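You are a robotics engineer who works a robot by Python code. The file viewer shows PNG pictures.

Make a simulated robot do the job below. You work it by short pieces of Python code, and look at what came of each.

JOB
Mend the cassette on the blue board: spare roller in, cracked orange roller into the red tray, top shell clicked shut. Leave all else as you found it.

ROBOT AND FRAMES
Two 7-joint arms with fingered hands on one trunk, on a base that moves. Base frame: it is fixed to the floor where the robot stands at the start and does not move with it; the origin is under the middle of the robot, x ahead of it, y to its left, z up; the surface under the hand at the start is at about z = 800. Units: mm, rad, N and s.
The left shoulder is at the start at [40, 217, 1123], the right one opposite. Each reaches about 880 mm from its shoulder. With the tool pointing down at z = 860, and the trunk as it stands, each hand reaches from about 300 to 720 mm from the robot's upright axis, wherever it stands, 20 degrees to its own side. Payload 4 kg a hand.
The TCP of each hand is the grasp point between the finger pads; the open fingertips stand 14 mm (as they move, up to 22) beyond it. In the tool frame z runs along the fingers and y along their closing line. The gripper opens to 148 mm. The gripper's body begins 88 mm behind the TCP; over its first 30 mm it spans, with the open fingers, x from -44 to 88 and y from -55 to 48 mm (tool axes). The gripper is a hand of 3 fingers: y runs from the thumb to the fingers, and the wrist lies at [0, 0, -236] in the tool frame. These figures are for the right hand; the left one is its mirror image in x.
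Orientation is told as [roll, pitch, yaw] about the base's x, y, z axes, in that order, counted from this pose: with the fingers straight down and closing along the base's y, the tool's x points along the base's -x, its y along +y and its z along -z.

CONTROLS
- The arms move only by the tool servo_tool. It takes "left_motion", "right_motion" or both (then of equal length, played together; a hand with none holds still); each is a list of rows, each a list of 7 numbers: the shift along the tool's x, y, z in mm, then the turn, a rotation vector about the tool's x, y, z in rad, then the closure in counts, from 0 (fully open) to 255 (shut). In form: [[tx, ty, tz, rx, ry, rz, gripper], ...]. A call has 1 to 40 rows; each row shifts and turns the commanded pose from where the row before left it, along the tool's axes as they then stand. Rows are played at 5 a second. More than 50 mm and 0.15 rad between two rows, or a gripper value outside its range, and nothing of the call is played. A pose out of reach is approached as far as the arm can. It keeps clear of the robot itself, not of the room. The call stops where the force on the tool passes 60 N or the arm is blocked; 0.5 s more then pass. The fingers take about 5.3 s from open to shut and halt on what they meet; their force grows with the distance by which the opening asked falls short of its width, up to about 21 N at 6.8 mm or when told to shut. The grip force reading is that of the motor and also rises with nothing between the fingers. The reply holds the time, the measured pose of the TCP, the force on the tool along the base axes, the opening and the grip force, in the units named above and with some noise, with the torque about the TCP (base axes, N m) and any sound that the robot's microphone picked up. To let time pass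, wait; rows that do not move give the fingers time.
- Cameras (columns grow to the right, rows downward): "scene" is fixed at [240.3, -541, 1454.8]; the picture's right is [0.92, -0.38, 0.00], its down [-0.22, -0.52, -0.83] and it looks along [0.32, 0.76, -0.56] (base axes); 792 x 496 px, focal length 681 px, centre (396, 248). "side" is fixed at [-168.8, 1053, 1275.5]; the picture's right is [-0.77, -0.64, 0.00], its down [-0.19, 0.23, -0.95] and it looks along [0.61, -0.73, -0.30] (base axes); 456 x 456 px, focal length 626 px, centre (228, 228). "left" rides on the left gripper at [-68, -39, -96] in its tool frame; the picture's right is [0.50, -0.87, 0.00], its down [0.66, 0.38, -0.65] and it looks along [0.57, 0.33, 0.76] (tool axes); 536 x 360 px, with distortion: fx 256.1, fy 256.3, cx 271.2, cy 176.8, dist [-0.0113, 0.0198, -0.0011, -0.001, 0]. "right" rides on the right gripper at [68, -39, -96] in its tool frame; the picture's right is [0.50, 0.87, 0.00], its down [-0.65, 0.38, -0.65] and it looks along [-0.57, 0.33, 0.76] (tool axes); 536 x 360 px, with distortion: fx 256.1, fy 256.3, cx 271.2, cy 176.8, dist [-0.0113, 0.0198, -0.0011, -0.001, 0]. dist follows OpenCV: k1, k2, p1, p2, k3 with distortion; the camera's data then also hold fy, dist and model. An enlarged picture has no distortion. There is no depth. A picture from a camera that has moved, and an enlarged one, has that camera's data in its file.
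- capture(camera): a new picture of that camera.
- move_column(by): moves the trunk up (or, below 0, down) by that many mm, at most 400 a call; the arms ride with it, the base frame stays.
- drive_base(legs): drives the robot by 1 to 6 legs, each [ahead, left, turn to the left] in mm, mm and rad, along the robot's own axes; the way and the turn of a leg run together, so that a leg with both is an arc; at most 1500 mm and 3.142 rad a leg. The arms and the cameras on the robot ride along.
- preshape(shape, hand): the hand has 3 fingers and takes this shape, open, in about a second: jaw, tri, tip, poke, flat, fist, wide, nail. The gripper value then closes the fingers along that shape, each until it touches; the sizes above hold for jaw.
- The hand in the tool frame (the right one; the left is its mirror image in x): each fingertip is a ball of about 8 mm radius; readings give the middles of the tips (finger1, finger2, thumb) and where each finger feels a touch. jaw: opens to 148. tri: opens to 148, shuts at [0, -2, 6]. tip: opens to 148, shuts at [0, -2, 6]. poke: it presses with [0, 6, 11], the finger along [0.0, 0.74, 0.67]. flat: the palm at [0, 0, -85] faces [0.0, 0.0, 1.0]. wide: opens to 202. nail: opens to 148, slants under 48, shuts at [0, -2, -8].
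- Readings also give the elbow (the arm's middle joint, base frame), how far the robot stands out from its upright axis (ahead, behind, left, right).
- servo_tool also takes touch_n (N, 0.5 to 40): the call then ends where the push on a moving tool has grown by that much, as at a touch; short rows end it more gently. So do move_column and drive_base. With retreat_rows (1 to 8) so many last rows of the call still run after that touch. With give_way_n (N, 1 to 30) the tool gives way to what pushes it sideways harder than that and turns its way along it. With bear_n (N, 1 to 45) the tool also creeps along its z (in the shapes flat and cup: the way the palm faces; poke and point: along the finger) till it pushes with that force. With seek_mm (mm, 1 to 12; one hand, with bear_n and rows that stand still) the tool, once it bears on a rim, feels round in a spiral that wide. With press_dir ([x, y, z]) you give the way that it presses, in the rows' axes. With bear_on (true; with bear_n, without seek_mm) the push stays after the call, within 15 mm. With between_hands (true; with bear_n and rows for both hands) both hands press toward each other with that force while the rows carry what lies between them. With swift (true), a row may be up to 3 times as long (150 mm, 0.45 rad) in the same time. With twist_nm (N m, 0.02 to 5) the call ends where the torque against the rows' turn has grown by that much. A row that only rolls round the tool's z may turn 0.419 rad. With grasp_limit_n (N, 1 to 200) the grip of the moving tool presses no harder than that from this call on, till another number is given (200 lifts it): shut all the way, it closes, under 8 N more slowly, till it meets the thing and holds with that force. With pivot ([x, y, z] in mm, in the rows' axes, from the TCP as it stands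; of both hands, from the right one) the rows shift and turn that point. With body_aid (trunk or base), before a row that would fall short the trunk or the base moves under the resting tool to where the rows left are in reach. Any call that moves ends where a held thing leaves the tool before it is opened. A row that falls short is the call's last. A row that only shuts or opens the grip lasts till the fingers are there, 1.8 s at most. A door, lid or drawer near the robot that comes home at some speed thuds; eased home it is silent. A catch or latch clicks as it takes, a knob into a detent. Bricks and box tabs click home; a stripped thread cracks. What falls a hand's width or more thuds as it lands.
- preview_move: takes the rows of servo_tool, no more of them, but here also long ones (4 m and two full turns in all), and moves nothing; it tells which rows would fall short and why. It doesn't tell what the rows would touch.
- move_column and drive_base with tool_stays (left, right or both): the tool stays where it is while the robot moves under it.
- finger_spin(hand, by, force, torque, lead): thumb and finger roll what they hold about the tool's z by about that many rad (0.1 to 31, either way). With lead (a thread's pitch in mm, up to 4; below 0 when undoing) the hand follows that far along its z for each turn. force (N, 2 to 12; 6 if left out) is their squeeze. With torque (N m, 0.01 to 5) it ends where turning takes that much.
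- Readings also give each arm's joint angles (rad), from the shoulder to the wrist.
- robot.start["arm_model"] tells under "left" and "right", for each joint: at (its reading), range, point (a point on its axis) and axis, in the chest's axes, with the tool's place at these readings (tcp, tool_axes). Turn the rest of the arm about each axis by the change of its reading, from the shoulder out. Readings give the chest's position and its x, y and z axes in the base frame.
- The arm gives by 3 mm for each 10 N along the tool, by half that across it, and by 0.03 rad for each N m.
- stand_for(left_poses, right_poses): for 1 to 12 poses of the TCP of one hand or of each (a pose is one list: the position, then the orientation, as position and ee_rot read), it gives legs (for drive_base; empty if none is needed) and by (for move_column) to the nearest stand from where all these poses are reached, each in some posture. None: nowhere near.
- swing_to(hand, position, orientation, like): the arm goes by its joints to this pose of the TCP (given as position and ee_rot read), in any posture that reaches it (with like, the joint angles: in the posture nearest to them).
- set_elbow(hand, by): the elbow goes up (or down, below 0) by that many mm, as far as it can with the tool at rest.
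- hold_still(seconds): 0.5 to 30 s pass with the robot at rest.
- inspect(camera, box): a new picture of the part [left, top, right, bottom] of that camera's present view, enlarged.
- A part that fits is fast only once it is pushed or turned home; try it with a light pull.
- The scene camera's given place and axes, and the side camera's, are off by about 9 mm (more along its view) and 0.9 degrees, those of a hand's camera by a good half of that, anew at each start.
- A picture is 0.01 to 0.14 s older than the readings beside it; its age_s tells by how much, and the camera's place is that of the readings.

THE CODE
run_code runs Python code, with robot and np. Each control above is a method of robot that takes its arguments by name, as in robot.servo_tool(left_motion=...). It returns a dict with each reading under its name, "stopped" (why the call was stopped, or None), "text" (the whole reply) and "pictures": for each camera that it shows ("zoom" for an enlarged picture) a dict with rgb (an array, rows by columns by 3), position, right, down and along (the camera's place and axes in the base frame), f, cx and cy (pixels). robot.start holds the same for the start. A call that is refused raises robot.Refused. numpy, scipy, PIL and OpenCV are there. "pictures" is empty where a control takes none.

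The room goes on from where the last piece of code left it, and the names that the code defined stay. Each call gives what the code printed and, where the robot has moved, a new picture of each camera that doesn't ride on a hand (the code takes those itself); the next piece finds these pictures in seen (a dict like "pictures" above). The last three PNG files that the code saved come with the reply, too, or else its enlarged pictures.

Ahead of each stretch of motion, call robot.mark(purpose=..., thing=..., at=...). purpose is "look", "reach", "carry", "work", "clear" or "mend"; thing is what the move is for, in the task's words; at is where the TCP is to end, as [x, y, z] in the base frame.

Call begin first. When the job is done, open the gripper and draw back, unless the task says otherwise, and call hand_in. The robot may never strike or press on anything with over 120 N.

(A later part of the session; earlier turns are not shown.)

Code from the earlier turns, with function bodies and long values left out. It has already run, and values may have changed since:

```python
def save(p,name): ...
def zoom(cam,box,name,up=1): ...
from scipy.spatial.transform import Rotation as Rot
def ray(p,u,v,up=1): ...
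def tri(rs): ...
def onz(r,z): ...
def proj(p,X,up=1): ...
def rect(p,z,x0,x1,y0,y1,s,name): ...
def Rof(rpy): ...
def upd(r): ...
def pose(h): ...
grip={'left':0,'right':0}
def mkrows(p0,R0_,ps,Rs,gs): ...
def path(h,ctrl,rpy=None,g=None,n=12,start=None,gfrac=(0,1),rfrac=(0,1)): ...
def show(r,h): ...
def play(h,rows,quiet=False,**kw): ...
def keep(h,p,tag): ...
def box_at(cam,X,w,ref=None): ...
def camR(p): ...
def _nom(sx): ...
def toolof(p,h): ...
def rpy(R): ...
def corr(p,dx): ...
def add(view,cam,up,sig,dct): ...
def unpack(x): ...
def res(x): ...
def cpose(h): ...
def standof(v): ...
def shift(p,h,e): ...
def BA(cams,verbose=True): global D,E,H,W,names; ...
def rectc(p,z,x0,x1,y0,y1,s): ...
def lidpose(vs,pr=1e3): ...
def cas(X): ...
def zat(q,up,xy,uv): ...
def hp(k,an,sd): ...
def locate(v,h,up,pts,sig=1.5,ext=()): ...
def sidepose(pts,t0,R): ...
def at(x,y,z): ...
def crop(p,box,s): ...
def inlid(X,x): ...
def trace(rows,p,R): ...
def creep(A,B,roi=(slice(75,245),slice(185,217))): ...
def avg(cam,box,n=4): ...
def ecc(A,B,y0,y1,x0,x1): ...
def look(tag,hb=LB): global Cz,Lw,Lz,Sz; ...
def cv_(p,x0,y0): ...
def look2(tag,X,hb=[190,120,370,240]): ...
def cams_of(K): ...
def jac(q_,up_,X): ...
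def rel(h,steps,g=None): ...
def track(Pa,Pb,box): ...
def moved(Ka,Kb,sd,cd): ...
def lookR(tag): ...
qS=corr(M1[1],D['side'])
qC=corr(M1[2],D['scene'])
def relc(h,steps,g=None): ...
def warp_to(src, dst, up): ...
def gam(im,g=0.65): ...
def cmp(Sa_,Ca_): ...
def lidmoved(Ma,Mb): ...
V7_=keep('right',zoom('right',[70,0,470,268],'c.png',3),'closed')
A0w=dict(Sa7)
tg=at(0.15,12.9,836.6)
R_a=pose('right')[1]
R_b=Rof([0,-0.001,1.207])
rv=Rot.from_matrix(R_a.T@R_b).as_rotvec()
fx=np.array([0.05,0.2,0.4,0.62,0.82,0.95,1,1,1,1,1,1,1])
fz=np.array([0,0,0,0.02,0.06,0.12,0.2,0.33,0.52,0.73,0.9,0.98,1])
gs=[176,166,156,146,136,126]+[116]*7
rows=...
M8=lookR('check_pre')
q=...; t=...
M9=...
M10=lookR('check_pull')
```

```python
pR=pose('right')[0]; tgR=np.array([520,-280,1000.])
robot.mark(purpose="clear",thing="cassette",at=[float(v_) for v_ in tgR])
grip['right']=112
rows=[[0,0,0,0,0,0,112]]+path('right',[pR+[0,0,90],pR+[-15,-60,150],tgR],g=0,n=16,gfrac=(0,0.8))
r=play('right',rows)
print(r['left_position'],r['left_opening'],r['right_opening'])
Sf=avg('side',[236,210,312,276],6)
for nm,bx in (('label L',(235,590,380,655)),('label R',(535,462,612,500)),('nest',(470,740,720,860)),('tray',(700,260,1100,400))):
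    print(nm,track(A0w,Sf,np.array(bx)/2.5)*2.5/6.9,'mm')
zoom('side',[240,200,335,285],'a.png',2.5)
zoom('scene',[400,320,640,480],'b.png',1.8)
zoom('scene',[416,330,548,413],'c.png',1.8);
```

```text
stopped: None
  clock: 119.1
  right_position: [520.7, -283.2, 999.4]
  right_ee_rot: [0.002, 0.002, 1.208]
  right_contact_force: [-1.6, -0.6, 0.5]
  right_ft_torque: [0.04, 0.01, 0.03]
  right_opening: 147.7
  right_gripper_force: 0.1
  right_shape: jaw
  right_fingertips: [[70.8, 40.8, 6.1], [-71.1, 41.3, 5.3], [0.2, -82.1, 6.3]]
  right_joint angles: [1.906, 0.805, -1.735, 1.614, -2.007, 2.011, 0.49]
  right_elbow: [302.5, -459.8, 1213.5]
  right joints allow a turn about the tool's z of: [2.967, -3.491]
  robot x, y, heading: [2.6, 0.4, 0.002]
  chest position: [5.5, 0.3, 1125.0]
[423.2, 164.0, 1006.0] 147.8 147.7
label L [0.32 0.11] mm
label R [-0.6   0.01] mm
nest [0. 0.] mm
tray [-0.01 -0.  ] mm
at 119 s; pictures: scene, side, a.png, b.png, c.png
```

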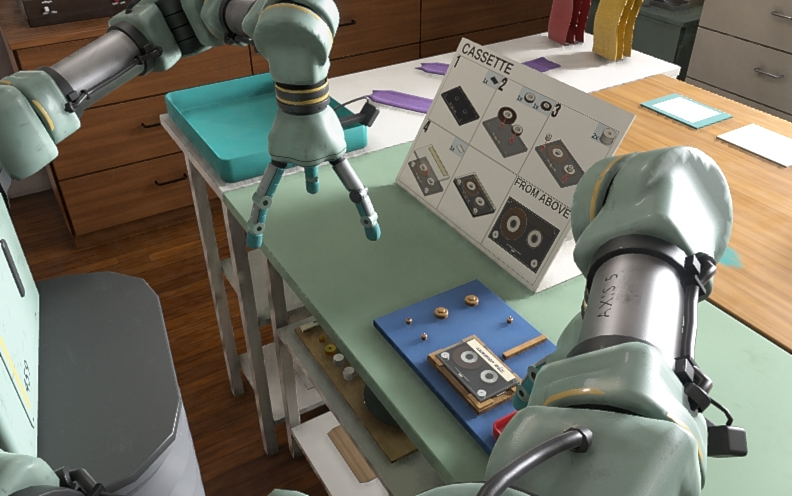

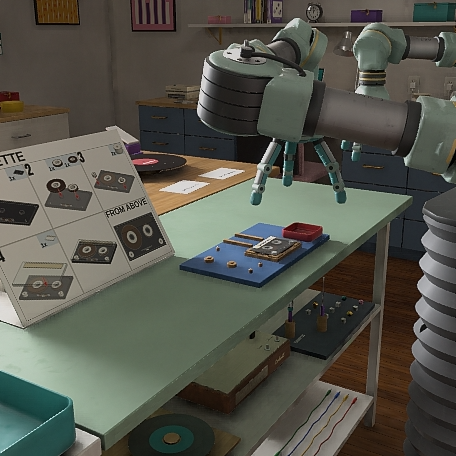

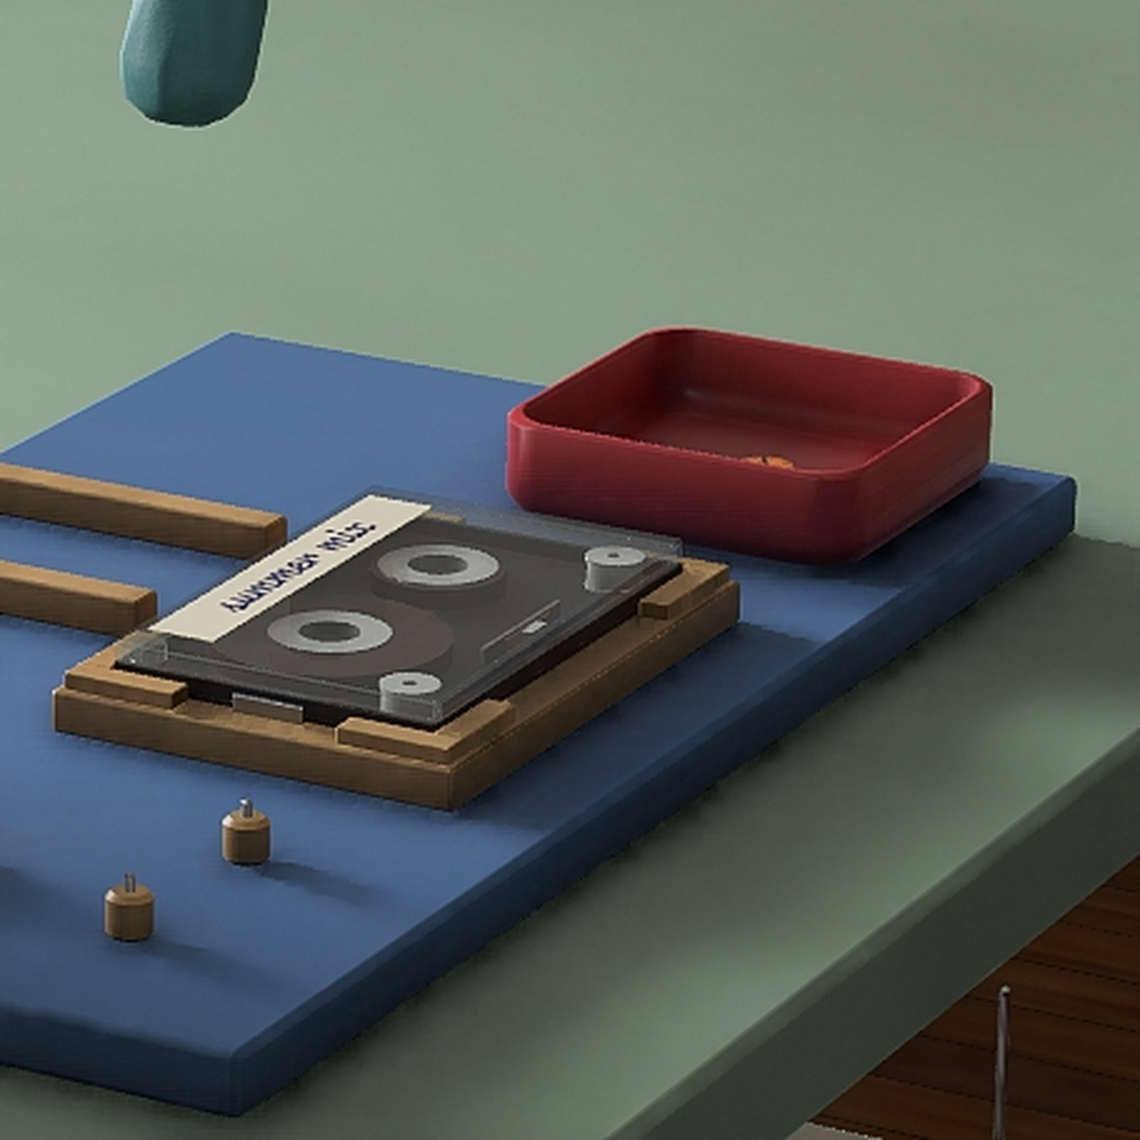

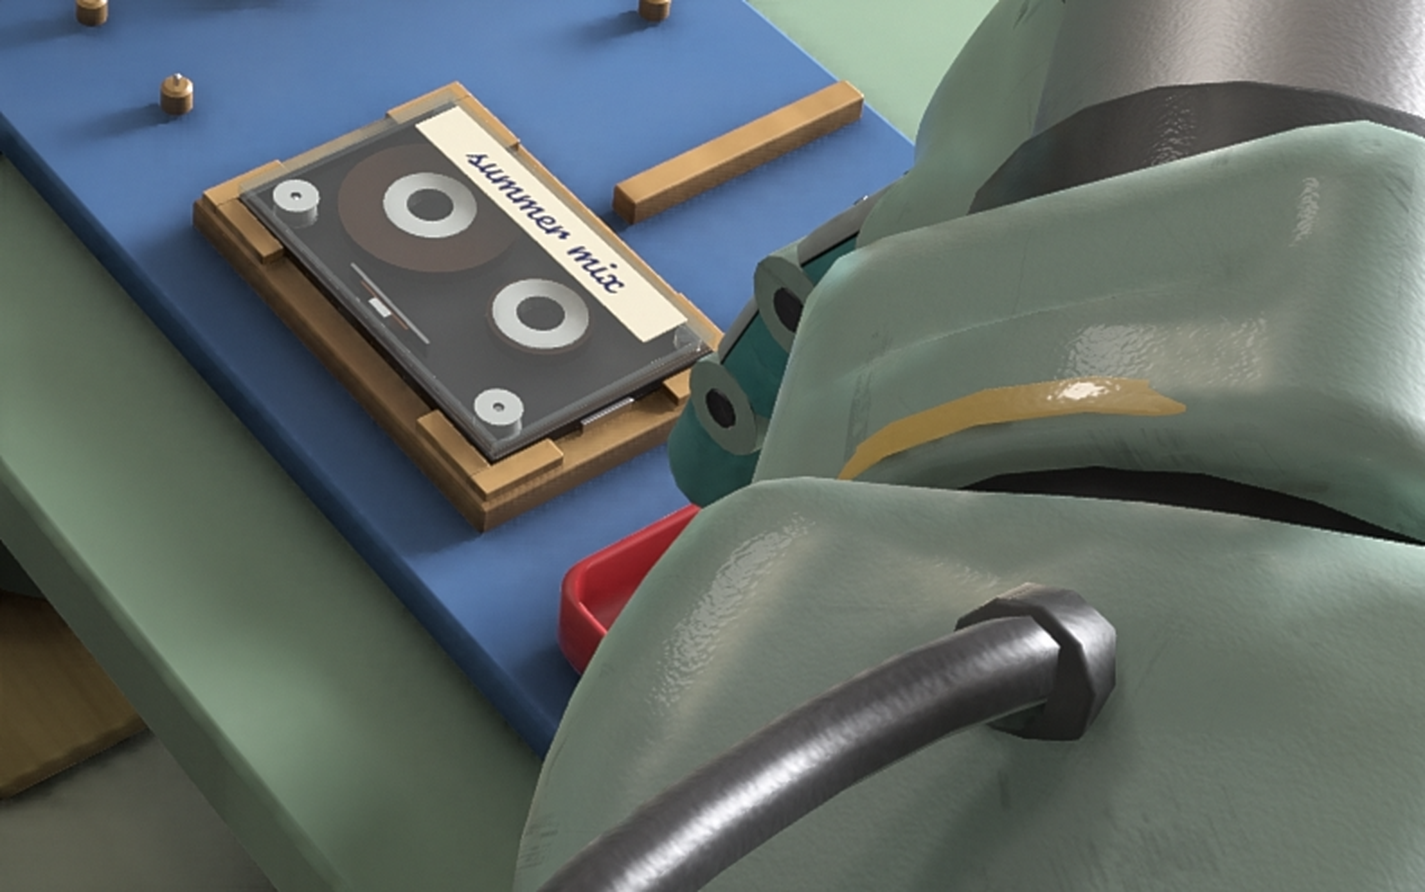

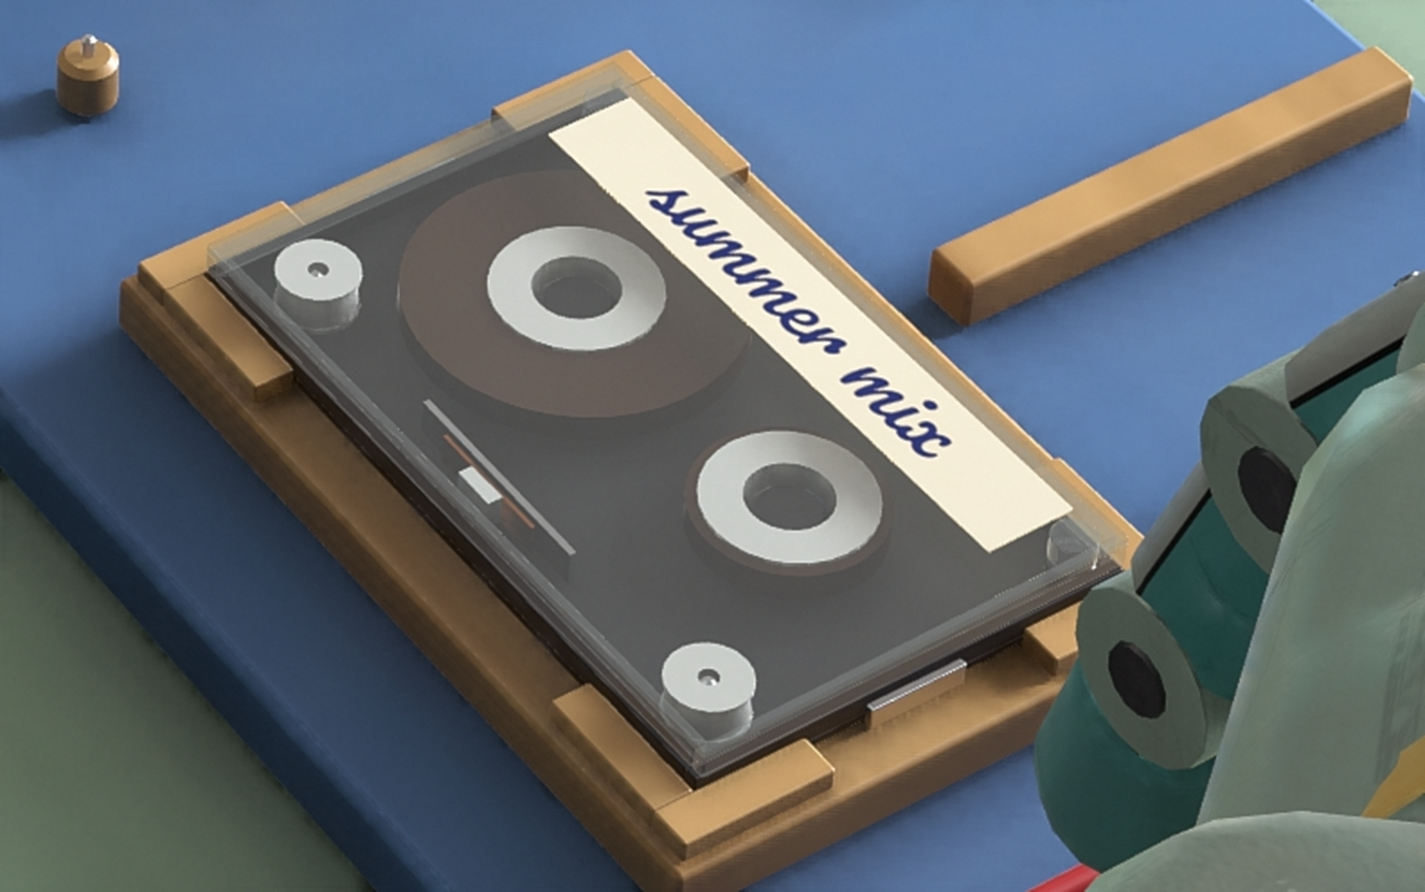

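Request:
hand_in()

```text
Handed in.
```

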